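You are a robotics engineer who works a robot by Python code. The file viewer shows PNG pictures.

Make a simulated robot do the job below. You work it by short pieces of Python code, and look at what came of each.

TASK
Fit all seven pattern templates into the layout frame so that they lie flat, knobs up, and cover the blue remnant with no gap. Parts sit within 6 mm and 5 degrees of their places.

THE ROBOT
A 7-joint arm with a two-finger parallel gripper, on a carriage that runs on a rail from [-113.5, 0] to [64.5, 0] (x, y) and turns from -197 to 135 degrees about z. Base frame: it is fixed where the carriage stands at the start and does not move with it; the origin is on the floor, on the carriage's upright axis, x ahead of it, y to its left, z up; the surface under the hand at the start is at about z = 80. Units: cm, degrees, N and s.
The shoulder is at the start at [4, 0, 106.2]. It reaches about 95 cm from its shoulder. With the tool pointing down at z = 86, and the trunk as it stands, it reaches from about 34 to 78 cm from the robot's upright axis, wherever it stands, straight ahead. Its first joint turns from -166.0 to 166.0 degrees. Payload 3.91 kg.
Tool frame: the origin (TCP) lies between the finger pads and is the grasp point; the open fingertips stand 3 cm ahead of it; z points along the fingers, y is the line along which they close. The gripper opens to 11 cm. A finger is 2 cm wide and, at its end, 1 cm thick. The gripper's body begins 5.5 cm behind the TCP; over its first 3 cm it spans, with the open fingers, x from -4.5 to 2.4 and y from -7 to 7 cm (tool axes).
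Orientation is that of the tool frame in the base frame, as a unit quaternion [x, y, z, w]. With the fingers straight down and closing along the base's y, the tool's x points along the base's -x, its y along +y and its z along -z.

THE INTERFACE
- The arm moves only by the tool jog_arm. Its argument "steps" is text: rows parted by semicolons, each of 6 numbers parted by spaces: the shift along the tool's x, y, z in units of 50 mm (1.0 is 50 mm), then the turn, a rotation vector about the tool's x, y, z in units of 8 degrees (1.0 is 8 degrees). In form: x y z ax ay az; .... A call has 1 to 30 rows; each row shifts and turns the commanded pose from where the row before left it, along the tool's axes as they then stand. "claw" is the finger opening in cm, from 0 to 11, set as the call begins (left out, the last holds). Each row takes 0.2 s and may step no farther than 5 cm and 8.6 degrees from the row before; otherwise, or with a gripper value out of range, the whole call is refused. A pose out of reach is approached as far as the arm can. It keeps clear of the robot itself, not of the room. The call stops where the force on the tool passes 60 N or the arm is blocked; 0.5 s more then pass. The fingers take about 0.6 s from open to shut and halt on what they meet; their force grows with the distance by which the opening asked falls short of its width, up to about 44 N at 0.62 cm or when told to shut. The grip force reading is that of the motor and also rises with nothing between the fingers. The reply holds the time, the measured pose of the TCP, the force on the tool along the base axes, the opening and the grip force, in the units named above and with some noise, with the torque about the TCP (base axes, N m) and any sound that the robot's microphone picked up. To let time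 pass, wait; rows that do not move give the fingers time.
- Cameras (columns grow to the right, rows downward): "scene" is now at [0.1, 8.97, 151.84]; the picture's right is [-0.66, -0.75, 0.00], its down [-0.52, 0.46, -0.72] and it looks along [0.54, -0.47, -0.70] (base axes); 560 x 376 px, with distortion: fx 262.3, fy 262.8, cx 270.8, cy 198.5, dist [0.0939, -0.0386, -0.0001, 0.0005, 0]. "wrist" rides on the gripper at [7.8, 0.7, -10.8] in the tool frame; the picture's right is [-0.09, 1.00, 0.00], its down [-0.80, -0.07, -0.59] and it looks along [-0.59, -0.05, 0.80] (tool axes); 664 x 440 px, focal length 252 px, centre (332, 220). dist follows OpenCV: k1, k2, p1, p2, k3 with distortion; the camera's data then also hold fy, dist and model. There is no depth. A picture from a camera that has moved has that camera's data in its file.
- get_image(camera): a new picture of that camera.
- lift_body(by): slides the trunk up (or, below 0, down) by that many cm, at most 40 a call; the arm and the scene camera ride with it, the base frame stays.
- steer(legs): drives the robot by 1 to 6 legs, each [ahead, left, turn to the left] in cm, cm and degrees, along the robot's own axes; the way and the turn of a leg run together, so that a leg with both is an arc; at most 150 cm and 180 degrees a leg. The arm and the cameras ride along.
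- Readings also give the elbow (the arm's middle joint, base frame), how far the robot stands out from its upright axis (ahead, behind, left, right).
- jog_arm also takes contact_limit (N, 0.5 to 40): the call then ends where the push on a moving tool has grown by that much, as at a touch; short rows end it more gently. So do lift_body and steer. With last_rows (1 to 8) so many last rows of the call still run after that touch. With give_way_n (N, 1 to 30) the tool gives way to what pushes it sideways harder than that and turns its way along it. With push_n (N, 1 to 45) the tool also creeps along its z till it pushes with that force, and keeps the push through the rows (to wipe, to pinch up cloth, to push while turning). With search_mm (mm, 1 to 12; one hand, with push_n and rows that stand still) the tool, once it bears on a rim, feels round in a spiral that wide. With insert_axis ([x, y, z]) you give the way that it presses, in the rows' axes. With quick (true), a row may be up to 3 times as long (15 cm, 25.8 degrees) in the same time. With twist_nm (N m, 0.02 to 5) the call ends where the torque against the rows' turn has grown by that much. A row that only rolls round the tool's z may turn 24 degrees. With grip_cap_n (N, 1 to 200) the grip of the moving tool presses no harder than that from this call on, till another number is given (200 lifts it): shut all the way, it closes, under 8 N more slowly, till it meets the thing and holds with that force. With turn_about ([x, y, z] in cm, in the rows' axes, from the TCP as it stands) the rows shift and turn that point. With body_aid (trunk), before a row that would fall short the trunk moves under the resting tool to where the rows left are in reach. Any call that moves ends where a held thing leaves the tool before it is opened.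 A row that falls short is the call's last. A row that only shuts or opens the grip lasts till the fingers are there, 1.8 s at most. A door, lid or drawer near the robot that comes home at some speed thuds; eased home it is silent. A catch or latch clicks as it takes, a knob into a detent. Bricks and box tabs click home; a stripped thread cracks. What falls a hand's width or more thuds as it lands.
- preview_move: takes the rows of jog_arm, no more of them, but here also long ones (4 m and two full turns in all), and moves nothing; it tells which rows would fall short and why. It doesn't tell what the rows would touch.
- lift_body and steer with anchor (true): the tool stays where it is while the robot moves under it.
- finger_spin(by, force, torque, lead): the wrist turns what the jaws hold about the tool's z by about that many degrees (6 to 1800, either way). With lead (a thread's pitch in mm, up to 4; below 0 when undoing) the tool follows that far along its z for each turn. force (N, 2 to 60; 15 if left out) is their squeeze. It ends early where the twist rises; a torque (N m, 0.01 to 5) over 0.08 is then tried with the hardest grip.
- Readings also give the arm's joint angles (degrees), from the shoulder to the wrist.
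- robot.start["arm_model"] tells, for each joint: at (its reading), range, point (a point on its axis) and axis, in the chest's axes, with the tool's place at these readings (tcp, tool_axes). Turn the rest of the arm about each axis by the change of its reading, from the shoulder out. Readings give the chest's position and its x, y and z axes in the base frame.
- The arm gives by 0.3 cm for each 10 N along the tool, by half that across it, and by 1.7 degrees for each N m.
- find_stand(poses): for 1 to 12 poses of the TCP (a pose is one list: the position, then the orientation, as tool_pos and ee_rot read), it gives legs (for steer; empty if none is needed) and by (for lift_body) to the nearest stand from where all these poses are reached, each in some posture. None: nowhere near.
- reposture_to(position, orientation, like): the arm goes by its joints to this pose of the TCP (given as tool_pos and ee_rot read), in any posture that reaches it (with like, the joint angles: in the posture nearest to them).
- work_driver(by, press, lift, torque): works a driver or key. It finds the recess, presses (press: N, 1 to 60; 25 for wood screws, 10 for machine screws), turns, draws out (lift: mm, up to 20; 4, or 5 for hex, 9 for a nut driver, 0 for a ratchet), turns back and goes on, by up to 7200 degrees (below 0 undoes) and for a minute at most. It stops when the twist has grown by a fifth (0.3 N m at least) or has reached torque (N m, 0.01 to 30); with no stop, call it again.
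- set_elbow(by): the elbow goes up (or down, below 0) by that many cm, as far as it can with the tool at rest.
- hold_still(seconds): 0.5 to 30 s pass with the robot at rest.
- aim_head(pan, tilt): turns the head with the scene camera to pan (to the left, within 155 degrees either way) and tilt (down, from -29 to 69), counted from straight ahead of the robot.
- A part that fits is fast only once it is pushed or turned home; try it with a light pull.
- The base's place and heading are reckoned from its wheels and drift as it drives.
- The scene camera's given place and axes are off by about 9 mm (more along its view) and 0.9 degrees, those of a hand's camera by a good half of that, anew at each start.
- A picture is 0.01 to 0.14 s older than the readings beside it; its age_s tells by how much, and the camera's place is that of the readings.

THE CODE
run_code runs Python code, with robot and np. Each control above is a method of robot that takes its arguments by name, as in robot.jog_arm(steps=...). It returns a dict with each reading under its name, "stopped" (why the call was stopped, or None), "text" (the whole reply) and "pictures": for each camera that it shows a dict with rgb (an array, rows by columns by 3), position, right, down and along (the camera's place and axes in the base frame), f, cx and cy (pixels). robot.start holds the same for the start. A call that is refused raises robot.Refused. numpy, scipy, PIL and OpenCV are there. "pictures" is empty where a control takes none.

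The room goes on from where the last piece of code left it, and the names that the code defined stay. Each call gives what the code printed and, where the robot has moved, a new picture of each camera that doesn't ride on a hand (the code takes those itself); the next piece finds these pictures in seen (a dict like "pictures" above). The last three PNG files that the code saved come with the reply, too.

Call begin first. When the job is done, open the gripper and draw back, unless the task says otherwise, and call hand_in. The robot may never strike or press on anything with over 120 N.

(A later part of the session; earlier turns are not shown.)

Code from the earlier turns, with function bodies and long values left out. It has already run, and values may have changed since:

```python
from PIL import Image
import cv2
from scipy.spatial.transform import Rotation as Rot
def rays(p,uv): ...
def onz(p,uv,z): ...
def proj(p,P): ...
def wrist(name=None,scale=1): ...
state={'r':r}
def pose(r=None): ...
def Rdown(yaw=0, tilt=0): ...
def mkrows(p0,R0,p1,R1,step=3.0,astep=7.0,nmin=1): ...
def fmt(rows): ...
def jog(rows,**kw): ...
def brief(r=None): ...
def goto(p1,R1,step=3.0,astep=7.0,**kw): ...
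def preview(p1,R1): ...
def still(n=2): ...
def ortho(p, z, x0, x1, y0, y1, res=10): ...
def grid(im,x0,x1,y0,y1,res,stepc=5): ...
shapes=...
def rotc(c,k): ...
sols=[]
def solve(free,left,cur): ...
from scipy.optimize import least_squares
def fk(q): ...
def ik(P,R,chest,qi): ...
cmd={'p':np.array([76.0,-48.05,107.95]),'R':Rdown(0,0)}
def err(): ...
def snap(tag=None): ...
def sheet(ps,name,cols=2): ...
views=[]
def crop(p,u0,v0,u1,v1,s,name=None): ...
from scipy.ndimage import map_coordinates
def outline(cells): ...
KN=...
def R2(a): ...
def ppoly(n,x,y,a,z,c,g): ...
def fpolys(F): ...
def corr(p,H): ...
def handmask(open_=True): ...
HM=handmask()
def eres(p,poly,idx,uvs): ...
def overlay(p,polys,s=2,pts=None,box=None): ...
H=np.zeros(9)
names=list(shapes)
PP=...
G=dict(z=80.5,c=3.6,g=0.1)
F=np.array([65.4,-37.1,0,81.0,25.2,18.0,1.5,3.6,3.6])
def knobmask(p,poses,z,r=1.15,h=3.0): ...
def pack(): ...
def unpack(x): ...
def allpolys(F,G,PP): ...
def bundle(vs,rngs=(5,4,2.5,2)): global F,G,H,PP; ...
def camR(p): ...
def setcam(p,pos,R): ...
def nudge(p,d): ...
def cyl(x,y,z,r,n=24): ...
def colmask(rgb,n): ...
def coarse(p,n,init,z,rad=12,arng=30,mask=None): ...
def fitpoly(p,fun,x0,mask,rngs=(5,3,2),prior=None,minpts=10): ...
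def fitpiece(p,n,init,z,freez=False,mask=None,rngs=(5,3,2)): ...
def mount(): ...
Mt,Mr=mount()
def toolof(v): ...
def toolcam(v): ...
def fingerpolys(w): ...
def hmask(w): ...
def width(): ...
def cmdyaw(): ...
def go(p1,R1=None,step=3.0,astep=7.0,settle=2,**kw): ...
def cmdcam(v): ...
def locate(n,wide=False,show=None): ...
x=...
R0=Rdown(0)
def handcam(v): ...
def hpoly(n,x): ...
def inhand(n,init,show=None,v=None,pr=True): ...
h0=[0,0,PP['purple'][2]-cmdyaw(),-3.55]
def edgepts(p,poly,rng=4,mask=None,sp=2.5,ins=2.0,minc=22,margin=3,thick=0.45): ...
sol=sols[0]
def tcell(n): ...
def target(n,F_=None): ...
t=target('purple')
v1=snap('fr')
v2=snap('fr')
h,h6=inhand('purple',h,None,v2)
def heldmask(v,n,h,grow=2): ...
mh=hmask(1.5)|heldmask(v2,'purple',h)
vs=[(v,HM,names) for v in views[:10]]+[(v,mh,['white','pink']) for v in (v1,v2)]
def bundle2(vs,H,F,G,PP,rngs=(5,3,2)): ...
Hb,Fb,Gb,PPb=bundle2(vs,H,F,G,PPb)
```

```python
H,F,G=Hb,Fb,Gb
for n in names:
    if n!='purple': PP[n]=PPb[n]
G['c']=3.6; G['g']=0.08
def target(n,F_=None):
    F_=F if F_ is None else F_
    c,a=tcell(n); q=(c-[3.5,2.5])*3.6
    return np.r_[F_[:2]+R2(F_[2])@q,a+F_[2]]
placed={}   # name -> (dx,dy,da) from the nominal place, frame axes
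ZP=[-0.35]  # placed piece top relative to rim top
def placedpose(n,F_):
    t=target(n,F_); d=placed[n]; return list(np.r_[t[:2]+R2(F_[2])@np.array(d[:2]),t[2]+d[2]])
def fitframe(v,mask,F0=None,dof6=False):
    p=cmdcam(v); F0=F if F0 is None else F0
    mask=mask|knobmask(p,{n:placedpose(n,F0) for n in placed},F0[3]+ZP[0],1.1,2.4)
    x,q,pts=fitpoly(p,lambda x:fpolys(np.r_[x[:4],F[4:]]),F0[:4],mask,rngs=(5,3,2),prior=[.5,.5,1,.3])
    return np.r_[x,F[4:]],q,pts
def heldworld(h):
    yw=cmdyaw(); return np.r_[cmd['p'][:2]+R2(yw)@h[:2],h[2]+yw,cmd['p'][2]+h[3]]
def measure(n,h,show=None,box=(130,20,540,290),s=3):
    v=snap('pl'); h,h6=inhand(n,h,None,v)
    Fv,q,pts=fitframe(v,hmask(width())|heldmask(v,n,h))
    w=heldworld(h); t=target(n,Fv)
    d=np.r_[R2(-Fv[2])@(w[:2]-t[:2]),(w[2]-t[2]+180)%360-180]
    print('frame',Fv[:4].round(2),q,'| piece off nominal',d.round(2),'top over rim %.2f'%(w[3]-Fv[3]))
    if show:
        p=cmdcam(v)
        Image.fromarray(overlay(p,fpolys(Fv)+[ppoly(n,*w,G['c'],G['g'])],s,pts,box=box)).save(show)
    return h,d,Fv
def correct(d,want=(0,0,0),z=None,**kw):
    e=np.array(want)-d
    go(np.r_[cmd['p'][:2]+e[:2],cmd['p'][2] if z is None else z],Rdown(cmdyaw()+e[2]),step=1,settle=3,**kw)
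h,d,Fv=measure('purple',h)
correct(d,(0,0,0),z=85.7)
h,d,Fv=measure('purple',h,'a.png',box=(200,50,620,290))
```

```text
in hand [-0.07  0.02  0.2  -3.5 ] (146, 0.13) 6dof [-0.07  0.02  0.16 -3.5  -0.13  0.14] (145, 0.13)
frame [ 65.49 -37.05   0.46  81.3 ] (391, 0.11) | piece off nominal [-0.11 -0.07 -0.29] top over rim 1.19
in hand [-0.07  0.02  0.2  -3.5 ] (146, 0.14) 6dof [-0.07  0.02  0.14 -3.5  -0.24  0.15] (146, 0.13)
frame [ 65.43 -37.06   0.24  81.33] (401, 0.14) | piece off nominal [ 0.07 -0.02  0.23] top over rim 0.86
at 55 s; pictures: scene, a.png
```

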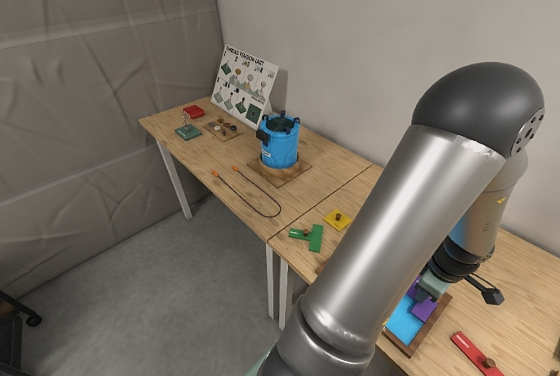

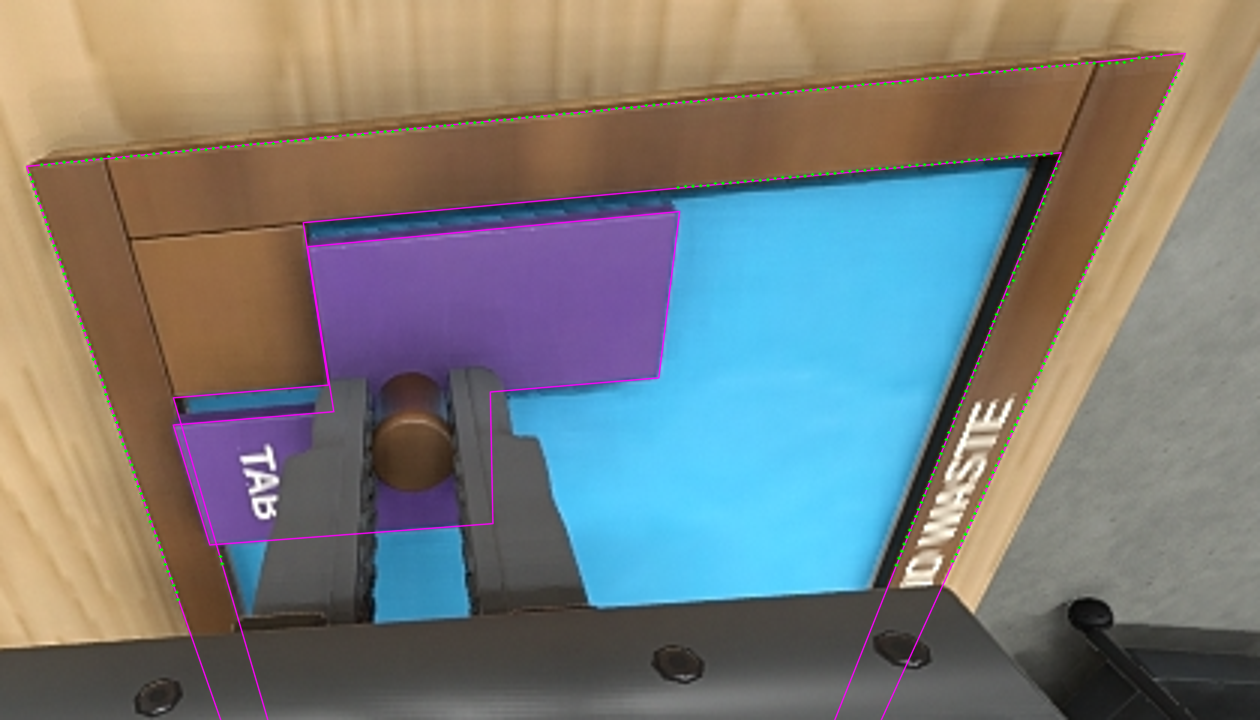

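```python
correct(d*0.5,(0,0,0),z=85.5)
r=go(np.r_[cmd['p'][:2],83.9],step=0.15,settle=0,contact_limit=3); brief()
r=robot.hold_still(seconds=0.6); state['r']=r; print(r['text'])
h,d,Fv=measure('purple',h,'a.png',box=(200,50,620,290))
```

```text
STOPPED: stopped in row 7: the force on the tool changed by as much as was asked; the commanded pose now lies on the row's line, as far along as the tool got | time_s: 57.4
t 57.4 pos [ 56.6  -40.8   84.76] rpy [ 0.11 -0.11  0.23] F [0.5, -1.2, 0.0] w 1.53 44.2 q [83.4, 32.4, -16.6, 124.5, 20.9, 25.8, -116.6] stop stopped in row 7: the force on the tool changed by as much as was asked; the commanded pose now lies on the row's line, as far along as the tool got
time_s: 58.0
tool_pos: [56.45, -40.71, 84.77]
ee_rot: [-0.002, 1.0, 0.001, 0.001]
ft_force: [-0.4, 0.2, 0.0]
mean force: [0.32, 0.18, 0.12]
moment: [-0.03, -0.01, 0.04]
gripper_width: 1.53
finger_force: 44.1
joint angles: [83.5, 32.4, -16.6, 124.6, 20.9, 25.7, -116.7]
elbow: [63.36, -23.46, 136.33]
trunk travel left (down, up): [-50.6, 8.4]
robot x, y, heading: [58.02, -0.14, 0.0]
stands out: [27.5, 192.5, 23.2, 46.6]
chest position: [57.88, -0.0, 106.11]
chest axes: [[1.0, 0.0016, 0.0], [-0.0016, 1.0, 0.0], [0.0, 0.0, 1.0]]
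head pan, tilt: [-41.3, 44.1]
in hand [-0.06  0.    0.21 -3.48] (146, 0.15) 6dof [-0.06  0.    0.2  -3.48 -0.03  0.08] (146, 0.15)
frame [ 65.55 -37.17   0.13  81.27] (408, 0.17) | piece off nominal [-0.02 -0.01  0.22] top over rim 0.01
at 58 s; pictures: scene, a.png
```

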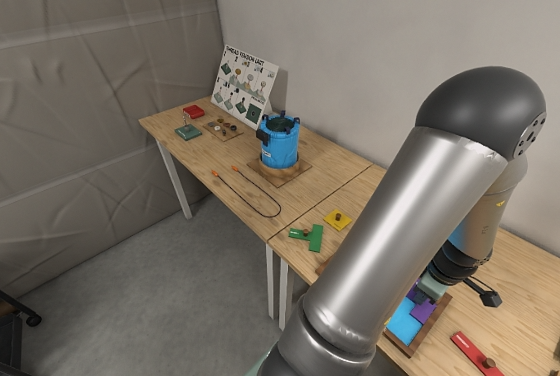

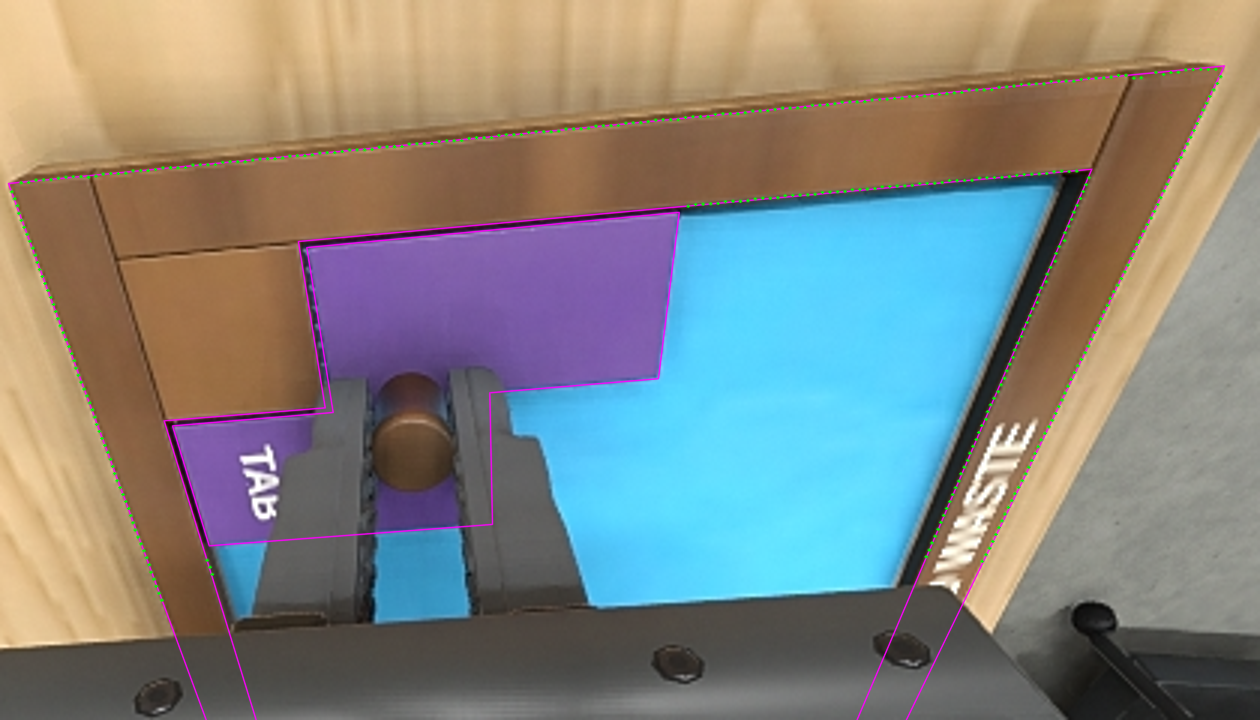

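```python
def meanF(n=4):
    r=jog([np.zeros(6)]*n); return np.array(r['mean force'])
for i in range(2):
    go(cmd['p']-[0,0,0.08],settle=1); print(cmd['p'].round(2),meanF(),state['r']['tool_pos'],state['r']['moment'])
h,d,Fv=measure('purple',h)
```

```text
[ 56.6  -40.8   84.68] [-0.21  0.44  2.73] [56.45, -40.72, 84.76] [0.0, -0.02, 0.04]
[ 56.6 -40.8  84.6] [0.25 0.15 2.4 ] [56.45, -40.72, 84.76] [-0.02, 0.03, 0.01]
in hand [-0.06  0.01  0.22 -3.48] (146, 0.15) 6dof [-0.06  0.01  0.15 -3.48 -0.2  -0.05] (146, 0.14)
frame [ 65.55 -37.15   0.12  81.13] (407, 0.15) | piece off nominal [-0.02 -0.03  0.24] top over rim -0.01
at 61 s; pictures: scene
```

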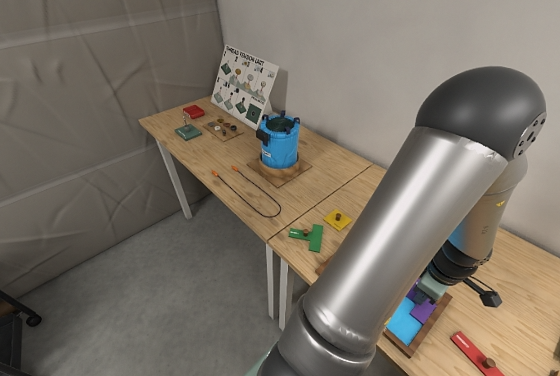

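```python
ZP[0]=0.0
def release(n,d,up=89.5):
    go(cmd['p']+[0,0,0.1],settle=0)
    jog([np.zeros(6)]*4,claw=3.2)
    placed[n]=list(d)
    go(np.r_[cmd['p'][:2],up],step=1.5,settle=3)
def survey(show=None,ns=None,v=None,box=(60,0,620,290),s=2.4):
    v=v or snap('sv'); m=hmask(width()); p=cmdcam(v)
    Fv,q,pts=fitframe(v,m); print('frame',Fv[:4].round(2),q)
    m=m|knobmask(p,{n:placedpose(n,Fv) for n in placed},Fv[3],1.1,2.4)
    polys=fpolys(Fv); res={}
    for n in (ns or list(placed)):
        x0=placedpose(n,Fv)
        x,q,pt=fitpoly(p,lambda x:[ppoly(n,*x,Fv[3],G['c'],G['g'])],x0,m,rngs=(2.5,1.8,1.5),prior=[.3,.3,2])
        if x is None: print(n,'not seen'); continue
        t=target(n,Fv); d=np.r_[R2(-Fv[2])@(x[:2]-t[:2]),x[2]-t[2]]; res[n]=d
        print(' ',n,'off',d.round(2),q); polys.append(ppoly(n,*x,Fv[3],G['c'],G['g']))
    if show: Image.fromarray(overlay(p,polys,s,None,box=box)).save(show)
    return res
release('purple',d)
res=survey('a.png'); placed['purple']=list(res['purple'])
# white: piece angle -17, place angle 270 (=-90): turn by -73.
for ypl in (-60,-90,0):
    t=target('white'); print(ypl,preview([t[0],t[1],84.7],Rdown(ypl)))
```

```text
frame [ 65.55 -37.18   0.12  81.3 ] (437, 0.16)
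  purple off [-0.02 -0.02  0.38] (139, 0.19)
-60 every row is in reach
-90 every row is in reach
0 every row is in reach
at 64 s; pictures: scene, a.png
```

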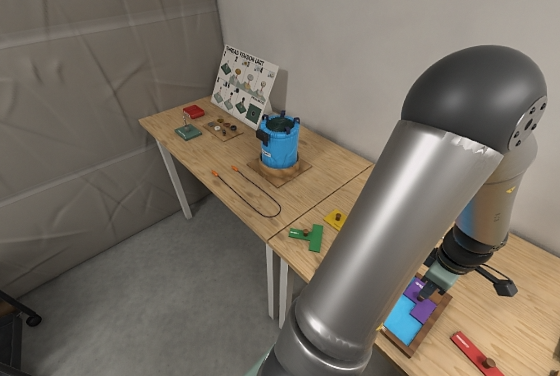

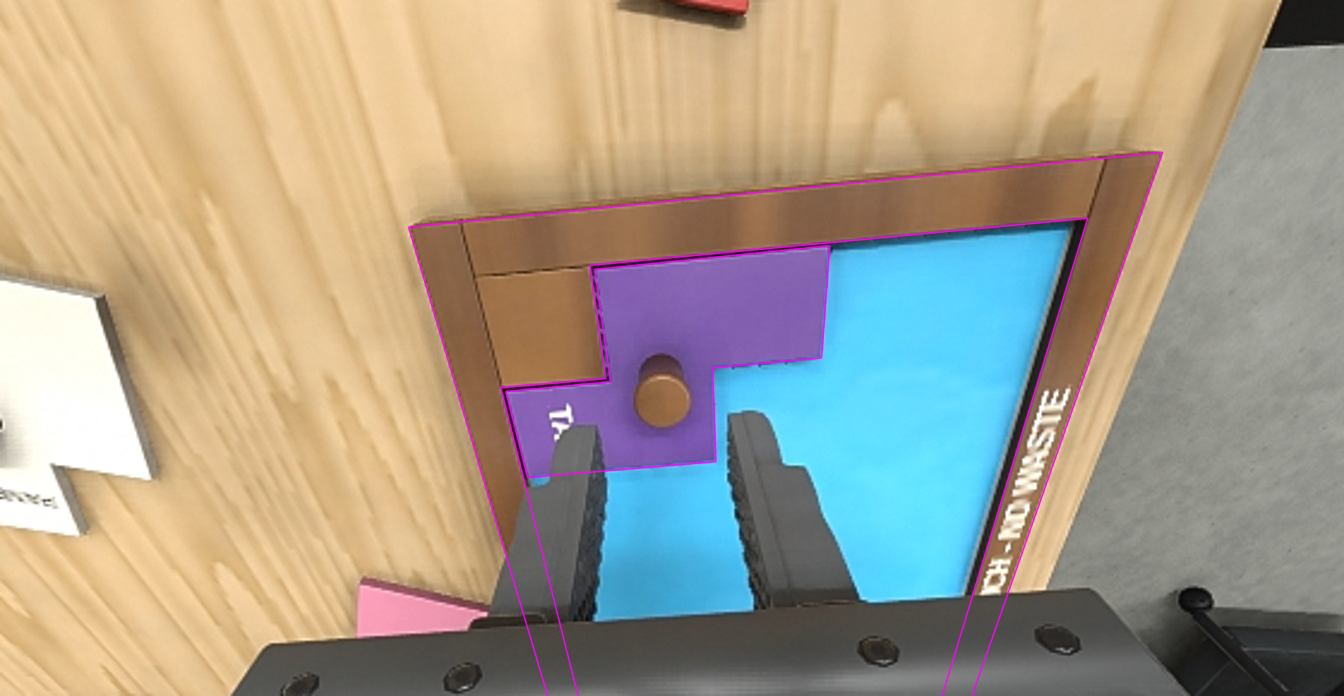

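```python
def approach(n,rel):
    # rel: piece angle minus tool yaw
    x=PP[n]
    go(np.r_[cmd['p'][:2],max(cmd['p'][2],90.5)],settle=0,claw=4.5)
    go([x[0],x[1],90.5],Rdown(x[2]-rel),step=3,astep=7,settle=3); err()
    x,mv=locate(n,True)
    go([x[0],x[1],87],Rdown(x[2]-rel),step=2,settle=3)
    state['r']=robot.hold_still(seconds=1)
    x,mv=locate(n,True,'a.png')
    return x,mv
def grip(n,rel):
    x=PP[n]
    r=go([x[0],x[1],83.9],step=1,settle=2,contact_limit=6)
    if r['stopped']: return None
    x,mv=locate(n,False,'a.png')
    if mv>0.4: return None
    go([x[0],x[1],83.88],settle=1)
    jog([np.zeros(6)]*4,claw=0); brief()
    h,h6=inhand(n,[0,0,(PP[n][2]-cmdyaw()),x[3]-83.88])
    go(cmd['p']+[0,0,6],step=1.5,settle=3); brief()
    h,h6=inhand(n,h,'b.png')
    return h
x,mv=approach('white',0)
if mv<0.4: h=grip('white',0)
```

```text
dp [-0.13  0.05 -0.04] dr [ 0.23 -0.03  0.3 ] q [83.2, 55.3, -23.0, 66.9, 21.4, 62.0, -90.1] F [0.1, 0.0, -0.5]
white at [ 56.14 -65.61 -17.38  80.39] (168, 0.15) shift [ 0.06 -0.12 -0.17]
white at [ 56.15 -65.62 -17.1   80.34] (190, 0.13) shift [ 0.   -0.01  0.28]
white at [ 56.13 -65.62 -17.09  80.4 ] (185, 0.14) shift [-0.01  0.    0.01]
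t 72.8 pos [ 56.16 -65.53  83.83] rpy [  0.1    0.13 -17.49] F [0.7, -0.2, -0.4] w 1.55 44.0 q [84.0, 60.8, -21.3, 66.9, 22.4, 56.3, -90.1] stop None
in hand [ 0.    0.    0.09 -3.51] (182, 0.14) 6dof [ 0.    0.01  0.07 -3.51 -0.09  0.06] (182, 0.14)
t 74.3 pos [ 56.08 -65.62  89.81] rpy [  0.21   0.15 -17.49] F [0.4, 0.8, -0.6] w 1.55 44.2 q [83.7, 55.8, -22.1, 66.6, 20.8, 61.5, -89.3] stop None
in hand [-0.08  0.    0.06 -3.51] (182, 0.18) 6dof [-0.07  0.    0.07 -3.47 -0.02 -0.89] (182, 0.21)
at 74 s; pictures: scene, a.png, b.png
```

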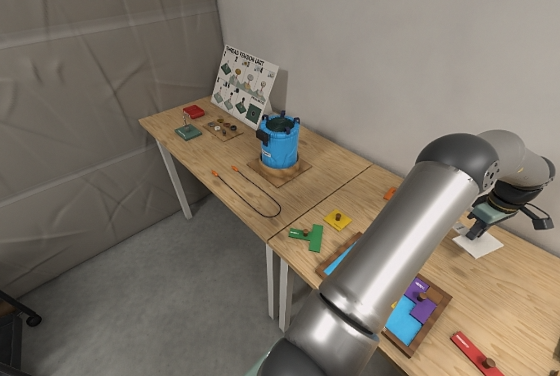

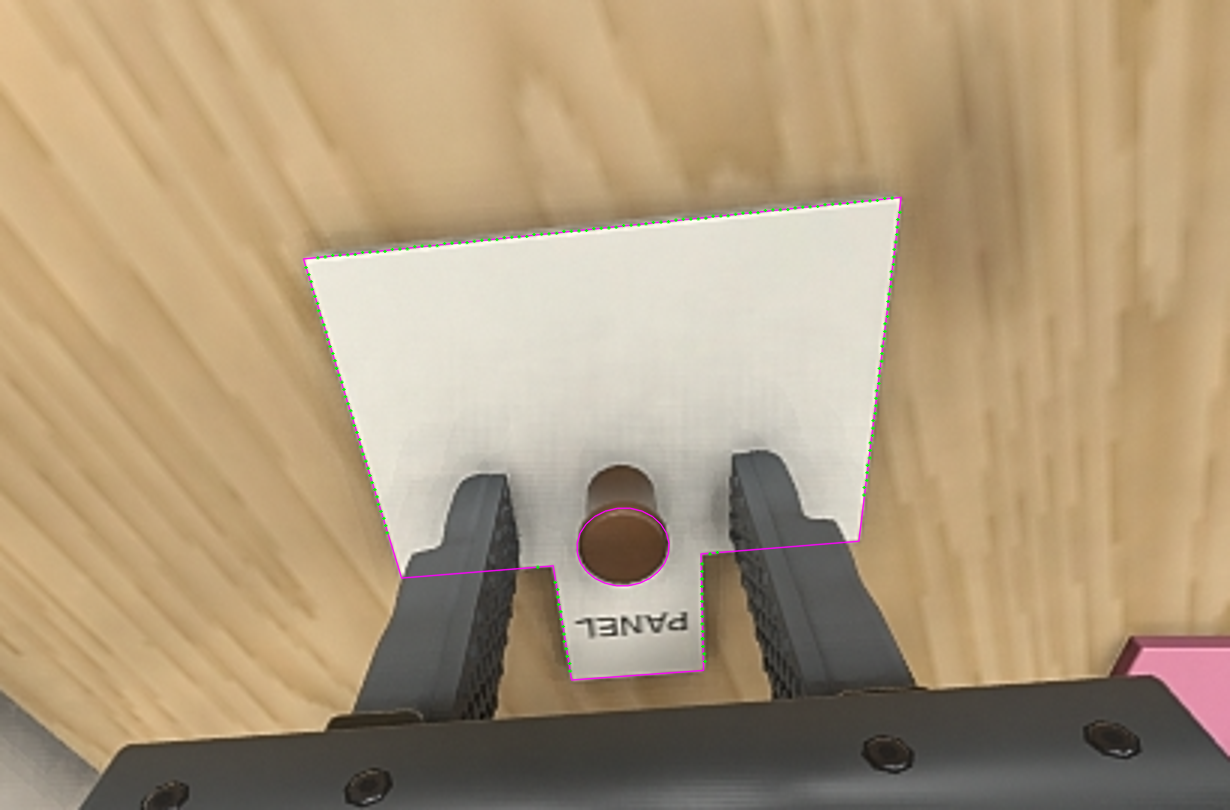

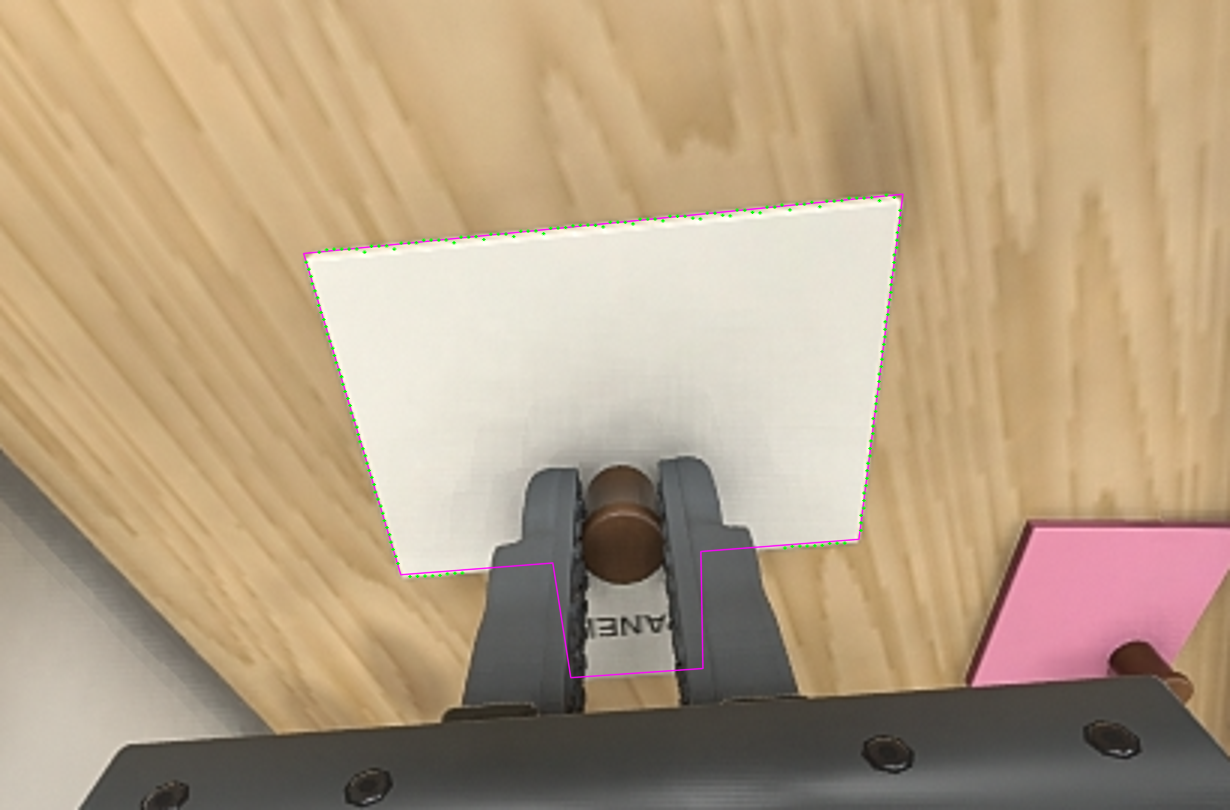

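```python
h=np.array([-0.01,0.0,0.08,-3.51])
def measure(n,h,show=None,box=(130,20,540,290),s=3):
    v=snap('pl'); h2,h6=inhand(n,h,None,v)
    if np.linalg.norm(h2[:2]-h[:2])>0.15 or abs(h2[2]-h[2])>0.7: print('!!! slipped?')
    Fv,q,pts=fitframe(v,hmask(width())|heldmask(v,n,h))
    w=heldworld(h); t=target(n,Fv)
    d=np.r_[R2(-Fv[2])@(w[:2]-t[:2]),(w[2]-t[2]+180)%360-180]
    print('frame',Fv[:4].round(2),q,'| piece off nominal',d.round(2),'top over rim %.2f'%(w[3]-Fv[3]))
    if show:
        p=cmdcam(v)
        Image.fromarray(overlay(p,fpolys(Fv)+[ppoly(n,*w,G['c'],G['g'])],s,pts,box=box)).save(show)
    state['over']=w[3]-Fv[3]
    return d,Fv
def carry(n,h,via=None):
    t=target(n); yw=(t[2]-h[2]+200)%360-200
    go(np.r_[cmd['p'][:2],90.0],settle=0)
    if via is not None: go(via[0],Rdown(via[1]),step=2.5,astep=5,settle=0)
    xy=t[:2]-R2(yw)@h[:2]
    go([xy[0],xy[1],90.0],Rdown(yw),step=2.5,astep=5,settle=2); err()
    go([xy[0],xy[1],88.3],step=1.5,settle=3)
    return measure(n,h,'a.png',box=(60,0,620,290),s=2.4)
d,Fv=carry('white',h)
```

```text
dp [-0.    0.04 -0.03] dr [ 0.08 -0.08 -0.18] q [56.3, 22.8, -44.9, 137.4, 32.8, 30.4, -37.7] F [-0.3, 0.0, -0.5]
in hand [ 0.01 -0.01  0.14 -3.5 ] (182, 0.14) 6dof [ 0.01 -0.01  0.12 -3.5  -0.12 -0.17] (182, 0.15)
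frame [ 65.48 -37.19   0.34  81.3 ] (501, 0.2) | piece off nominal [-0.06  0.16 -0.24] top over rim 3.49
at 80 s; pictures: scene, a.png
```

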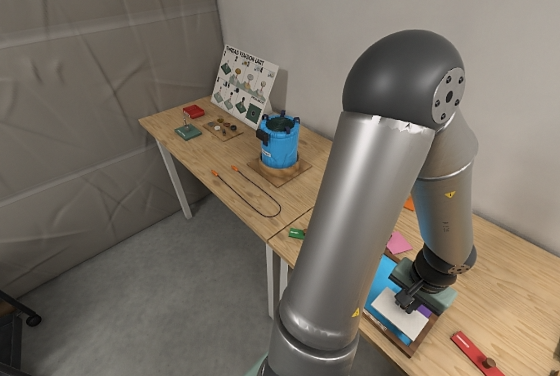

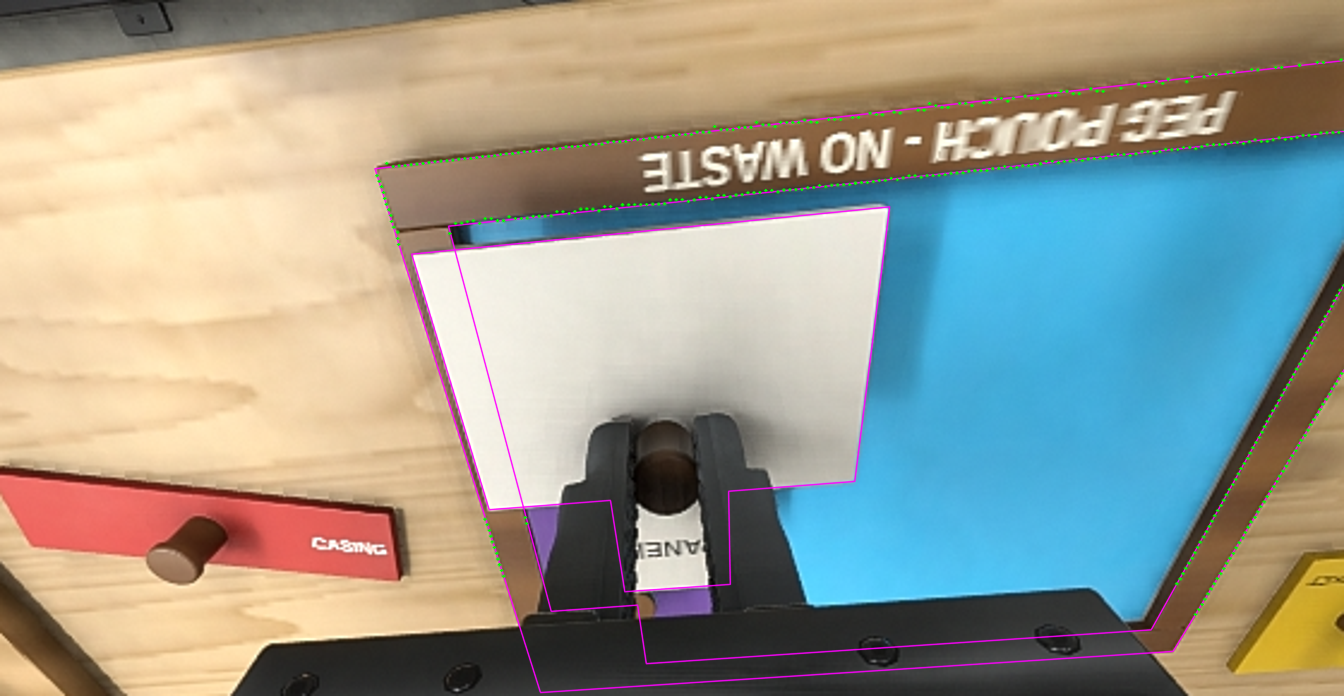

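```python
def align(n,h,d,want=(0,0,0),tol=0.045,atol=0.3):
    want=np.array(want,float)
    correct(d,want,z=cmd['p'][2]-state['over']+1.4)
    d,Fv=measure(n,h)
    correct(d,want,z=cmd['p'][2]-state['over']+0.8)
    for i in range(4):
        d,Fv=measure(n,h,'a.png')
        e=d-want
        if np.abs(e[:2]).max()<tol and abs(e[2])<atol: return d,True
        correct(want+0.7*e,want)
    d,Fv=measure(n,h,'a.png')
    return d,np.abs((d-want)[:2]).max()<0.08
def setdown(n,h):
    zt=cmd['p'][2]-state['over']-0.3
    r=go(np.r_[cmd['p'][:2],zt],step=0.12,settle=0,contact_limit=3)
    Fm=meanF(); print('F',Fm,'M',state['r']['moment'],'z',state['r']['tool_pos'][2])
    d,Fv=measure(n,h,'b.png')
    return d
d,ok=align('white',h,d,(-0.02,0.0,0))
if ok: d=setdown('white',h)
```

```text
in hand [ 0.01 -0.01  0.13 -3.5 ] (182, 0.14) 6dof [ 0.01 -0.01  0.1  -3.49 -0.16 -0.21] (182, 0.15)
frame [ 65.52 -37.2    0.56  81.32] (477, 0.16) | piece off nominal [-0.04  0.04 -0.21] top over rim 1.38
in hand [ 0.01 -0.01  0.11 -3.5 ] (182, 0.14) 6dof [ 0.01 -0.01  0.1  -3.49 -0.06 -0.19] (182, 0.14)
frame [ 65.46 -37.22   0.3   81.35] (483, 0.18) | piece off nominal [ 0.02 -0.02  0.26] top over rim 0.77
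STOPPED: stopped in row 9: the force on the tool changed by as much as was asked; the commanded pose now lies on the row's line, as far along as the tool got | time_s: 84.5
F [-0.02  0.1  -0.14] M [-0.02, -0.06, 0.0] z 84.8
in hand [ 0.01 -0.02  0.1  -3.5 ] (182, 0.13) 6dof [ 0.01 -0.01  0.06 -3.49 -0.24 -0.17] (182, 0.13)
frame [ 65.32 -37.12   0.28  81.3 ] (487, 0.18) | piece off nominal [0.09 0.01 0.27] top over rim -0.01
at 85 s; pictures: scene, a.png, b.png
```

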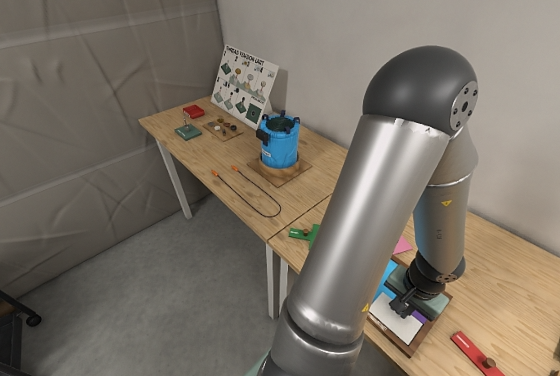

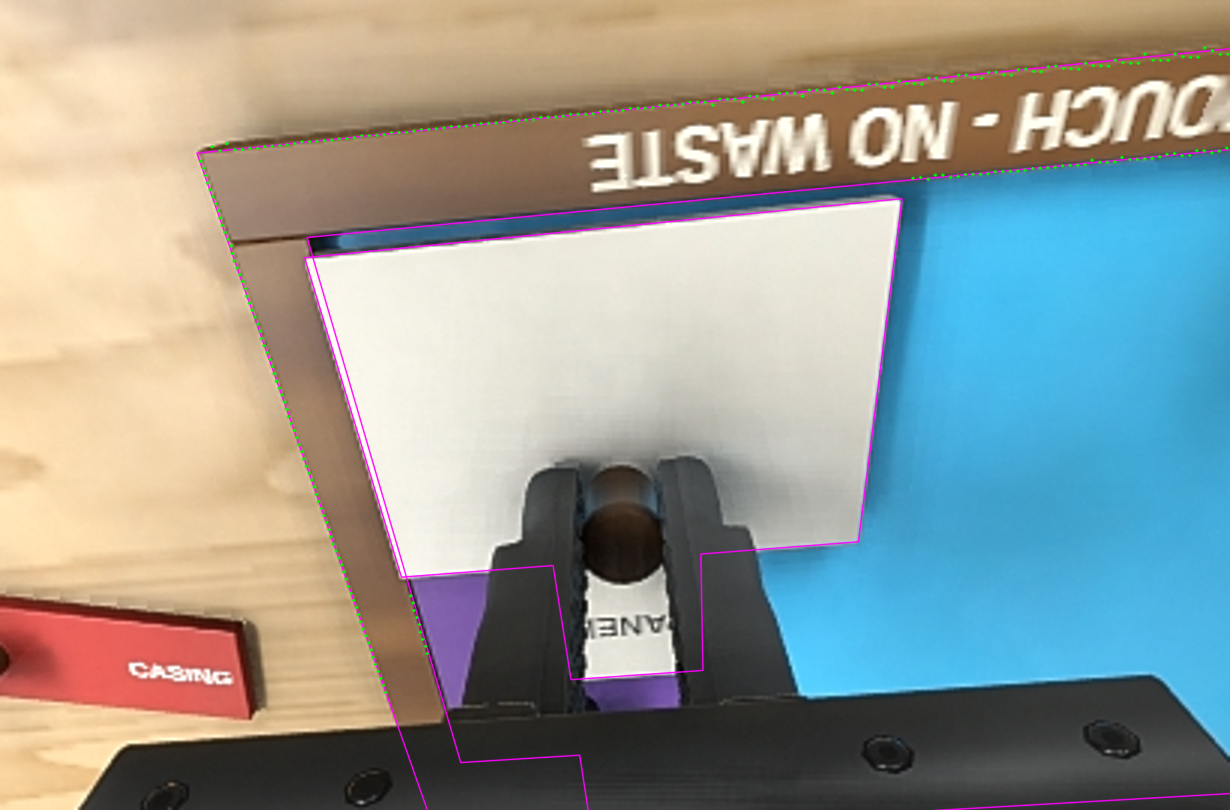

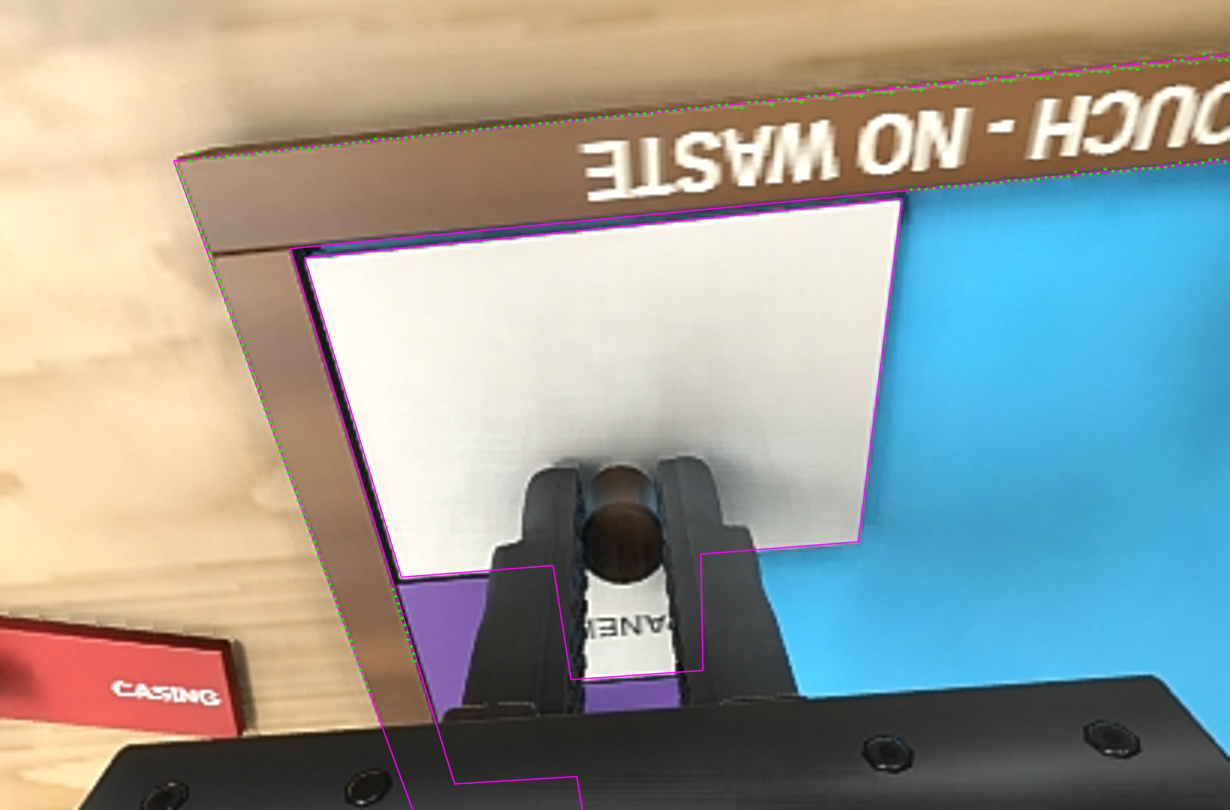

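```python
def trim(n,h,d,want,it=3):
    want=np.array(want,float)
    for i in range(it):
        e=d-want
        if np.abs(e[:2]).max()<0.04 and abs(e[2])<0.3: break
        correct(want+0.8*e,want); print('  F',meanF(2))
        d,Fv=measure(n,h,'b.png')
    return d
d=trim('white',h,d,(-0.04,0.02,0))
if abs(state['over'])<0.12:
    release('white',d,90.5); res=survey('a.png'); placed['white']=list(res['white'])
```

```text
F [ 0.   -0.28  0.21]
in hand [ 0.01 -0.01  0.1  -3.5 ] (182, 0.14) 6dof [ 0.02 -0.01  0.06 -3.5  -0.23 -0.21] (182, 0.14)
frame [ 6.535e+01 -3.713e+01  6.000e-02  8.130e+01] (481, 0.19) | piece off nominal [-0.06  0.    0.27] top over rim -0.01
frame [ 65.36 -37.07   0.55  81.31] (536, 0.2)
  purple off [-0.06 -0.03 -0.41] (49, 0.23)
  white off [-0.06 -0.02  0.24] (166, 0.14)
at 90 s; pictures: scene, b.png, a.png
```

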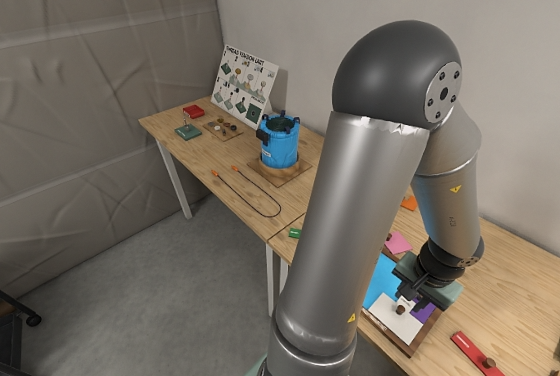

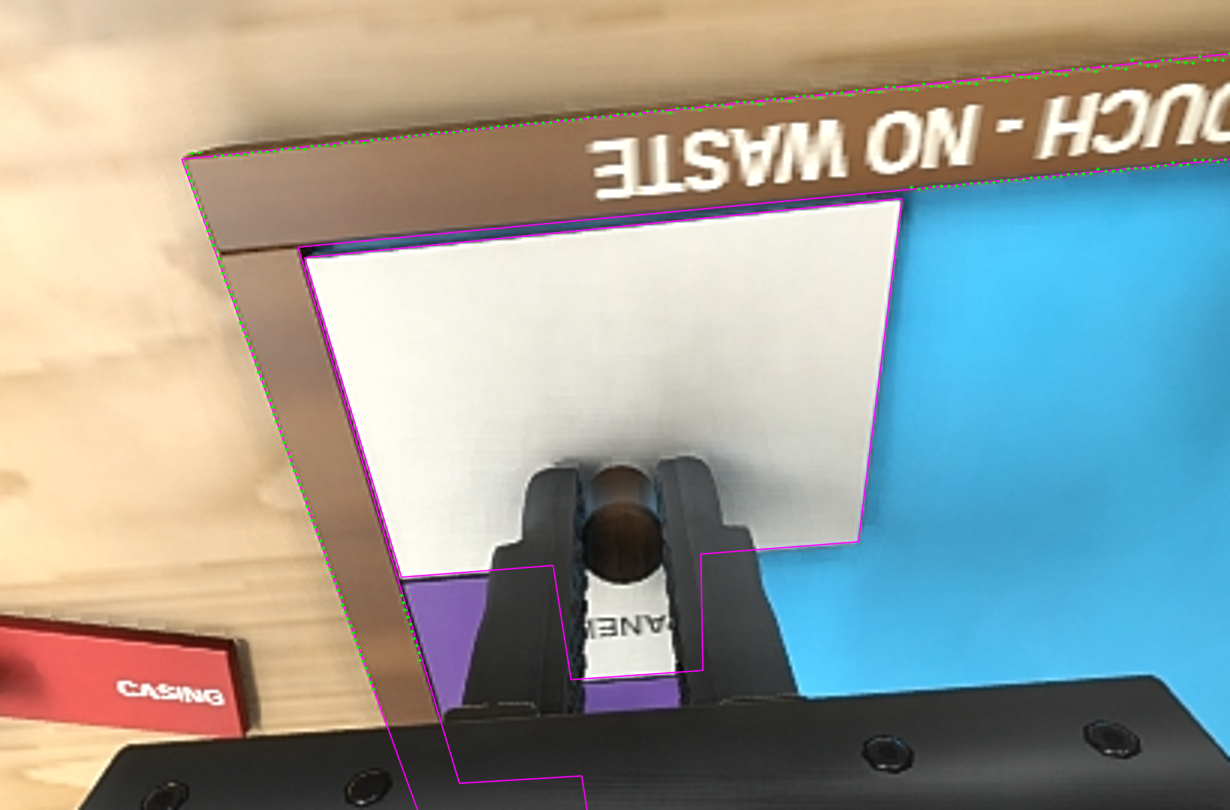

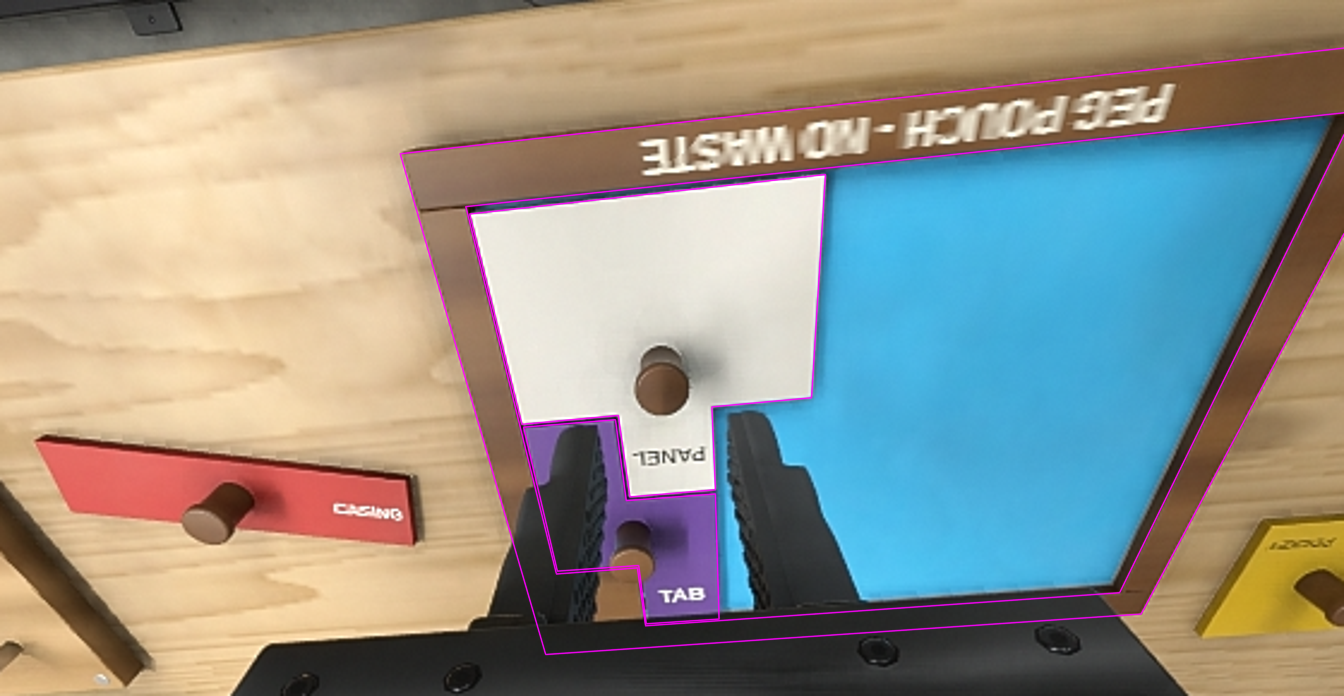

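```python
def fitframe(v,mask,F0=None,usepl=True):
    p=cmdcam(v); F0=F if F0 is None else F0
    mask=mask|knobmask(p,{n:placedpose(n,F0) for n in placed},F0[3],1.1,2.4)
    x,q,pts=fitpoly(p,lambda x:fpolys(np.r_[x[:4],F[4:]]),F0[:4],mask,rngs=(5,3,2),prior=[.3,.3,1,.2])
    if usepl and placed:
        def fun(x):
            F_=np.r_[x[:4],F[4:]]
            return fpolys(F_)+[ppoly(n,*placedpose(n,F_),x[3],G['c'],G['g']) for n in placed]
        x,q,pts=fitpoly(p,fun,x,mask,rngs=(2.2,1.6),prior=[.3,.3,1,.2])
    return np.r_[x,F[4:]],q,pts
def survey(show=None,ns=None,v=None,box=(60,0,620,290),s=2.4):
    v=v or snap('sv'); m=hmask(width()); p=cmdcam(v)
    Fv,q,pts=fitframe(v,m,usepl=False); print('frame',Fv[:4].round(2),q)
    m=m|knobmask(p,{n:placedpose(n,Fv) for n in placed},Fv[3],1.1,2.4)
    polys=fpolys(Fv); res={}
    for n in (ns or list(placed)):
        x0=placedpose(n,Fv)
        x,q,pt=fitpoly(p,lambda x:[ppoly(n,*x,Fv[3],G['c'],G['g'])],x0,m,rngs=(2.5,1.8,1.5),prior=[.3,.3,2])
        if x is None: print(n,'not seen'); continue
        t=target(n,Fv); d=np.r_[R2(-Fv[2])@(x[:2]-t[:2]),x[2]-t[2]]; res[n]=d
        print(' ',n,'off',d.round(2),q); polys.append(ppoly(n,*x,Fv[3],G['c'],G['g']))
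    if show: Image.fromarray(overlay(p,polys,s,None,box=box)).save(show)
    return res
def grip(n,rel):
    x=PP[n]
    r=go([x[0],x[1],83.9],step=1,settle=2,contact_limit=6)
    if r['stopped']: return None
    x,mv=locate(n,False,'a.png')
    if mv>0.4: return None
    go([x[0],x[1],83.88],settle=1)
    jog([np.zeros(6)]*4,claw=0); brief()
    h,h6=inhand(n,[0,0,(PP[n][2]-cmdyaw()),x[3]-83.88])
    go(cmd['p']+[0,0,6],step=1.5,settle=3); brief()
    h2,h6=inhand(n,h,'b.png')
    return h
np.set_printoptions(suppress=True)
placed['purple']=[-0.03,-0.02,0.2]
F[:3]=[65.45,-37.12,0.25]; F[3]=81.31
x,mv=approach('green',90)
if mv<0.4: h=grip('green',90)
```

```text
dp [ 0.06 -0.12 -0.01] dr [ 0.01  0.26 -0.07] q [22.8, 30.8, -33.0, 117.7, 26.1, 38.8, -17.1] F [0.6, -0.4, -0.2]
green at [ 90.57 -34.01  34.72  80.41] (144, 0.19) shift [ 0.06 -0.02  0.34]
green at [ 90.48 -33.98  34.68  80.38] (163, 0.16) shift [-0.08  0.03 -0.04]
green at [ 90.47 -34.04  34.67  80.43] (159, 0.17) shift [-0.01 -0.06 -0.01]
t 99.5 pos [ 90.7  -34.13  83.73] rpy [ -0.31   0.1  -55.54] F [-0.3, -0.6, -0.2] w 1.55 44.0 q [28.1, 38.3, -26.3, 118.0, 32.1, 30.8, -22.0] stop None
in hand [-0.06  0.02 89.95 -3.43] (175, 0.18) 6dof [-0.06  0.   90.18 -3.42  0.86 -0.7 ] (176, 0.12)
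t 101.0 pos [ 90.62 -33.99  89.96] rpy [ -0.31   0.1  -55.54] F [0.3, 0.7, 0.2] w 1.55 43.6 q [23.8, 31.3, -31.8, 117.9, 26.2, 37.9, -17.3] stop None
in hand [-0.07  0.03 90.03 -3.43] (175, 0.19) 6dof [-0.06 -0.01 90.39 -3.42  1.14 -1.05] (174, 0.14)
at 101 s; pictures: scene, a.png, b.png
```

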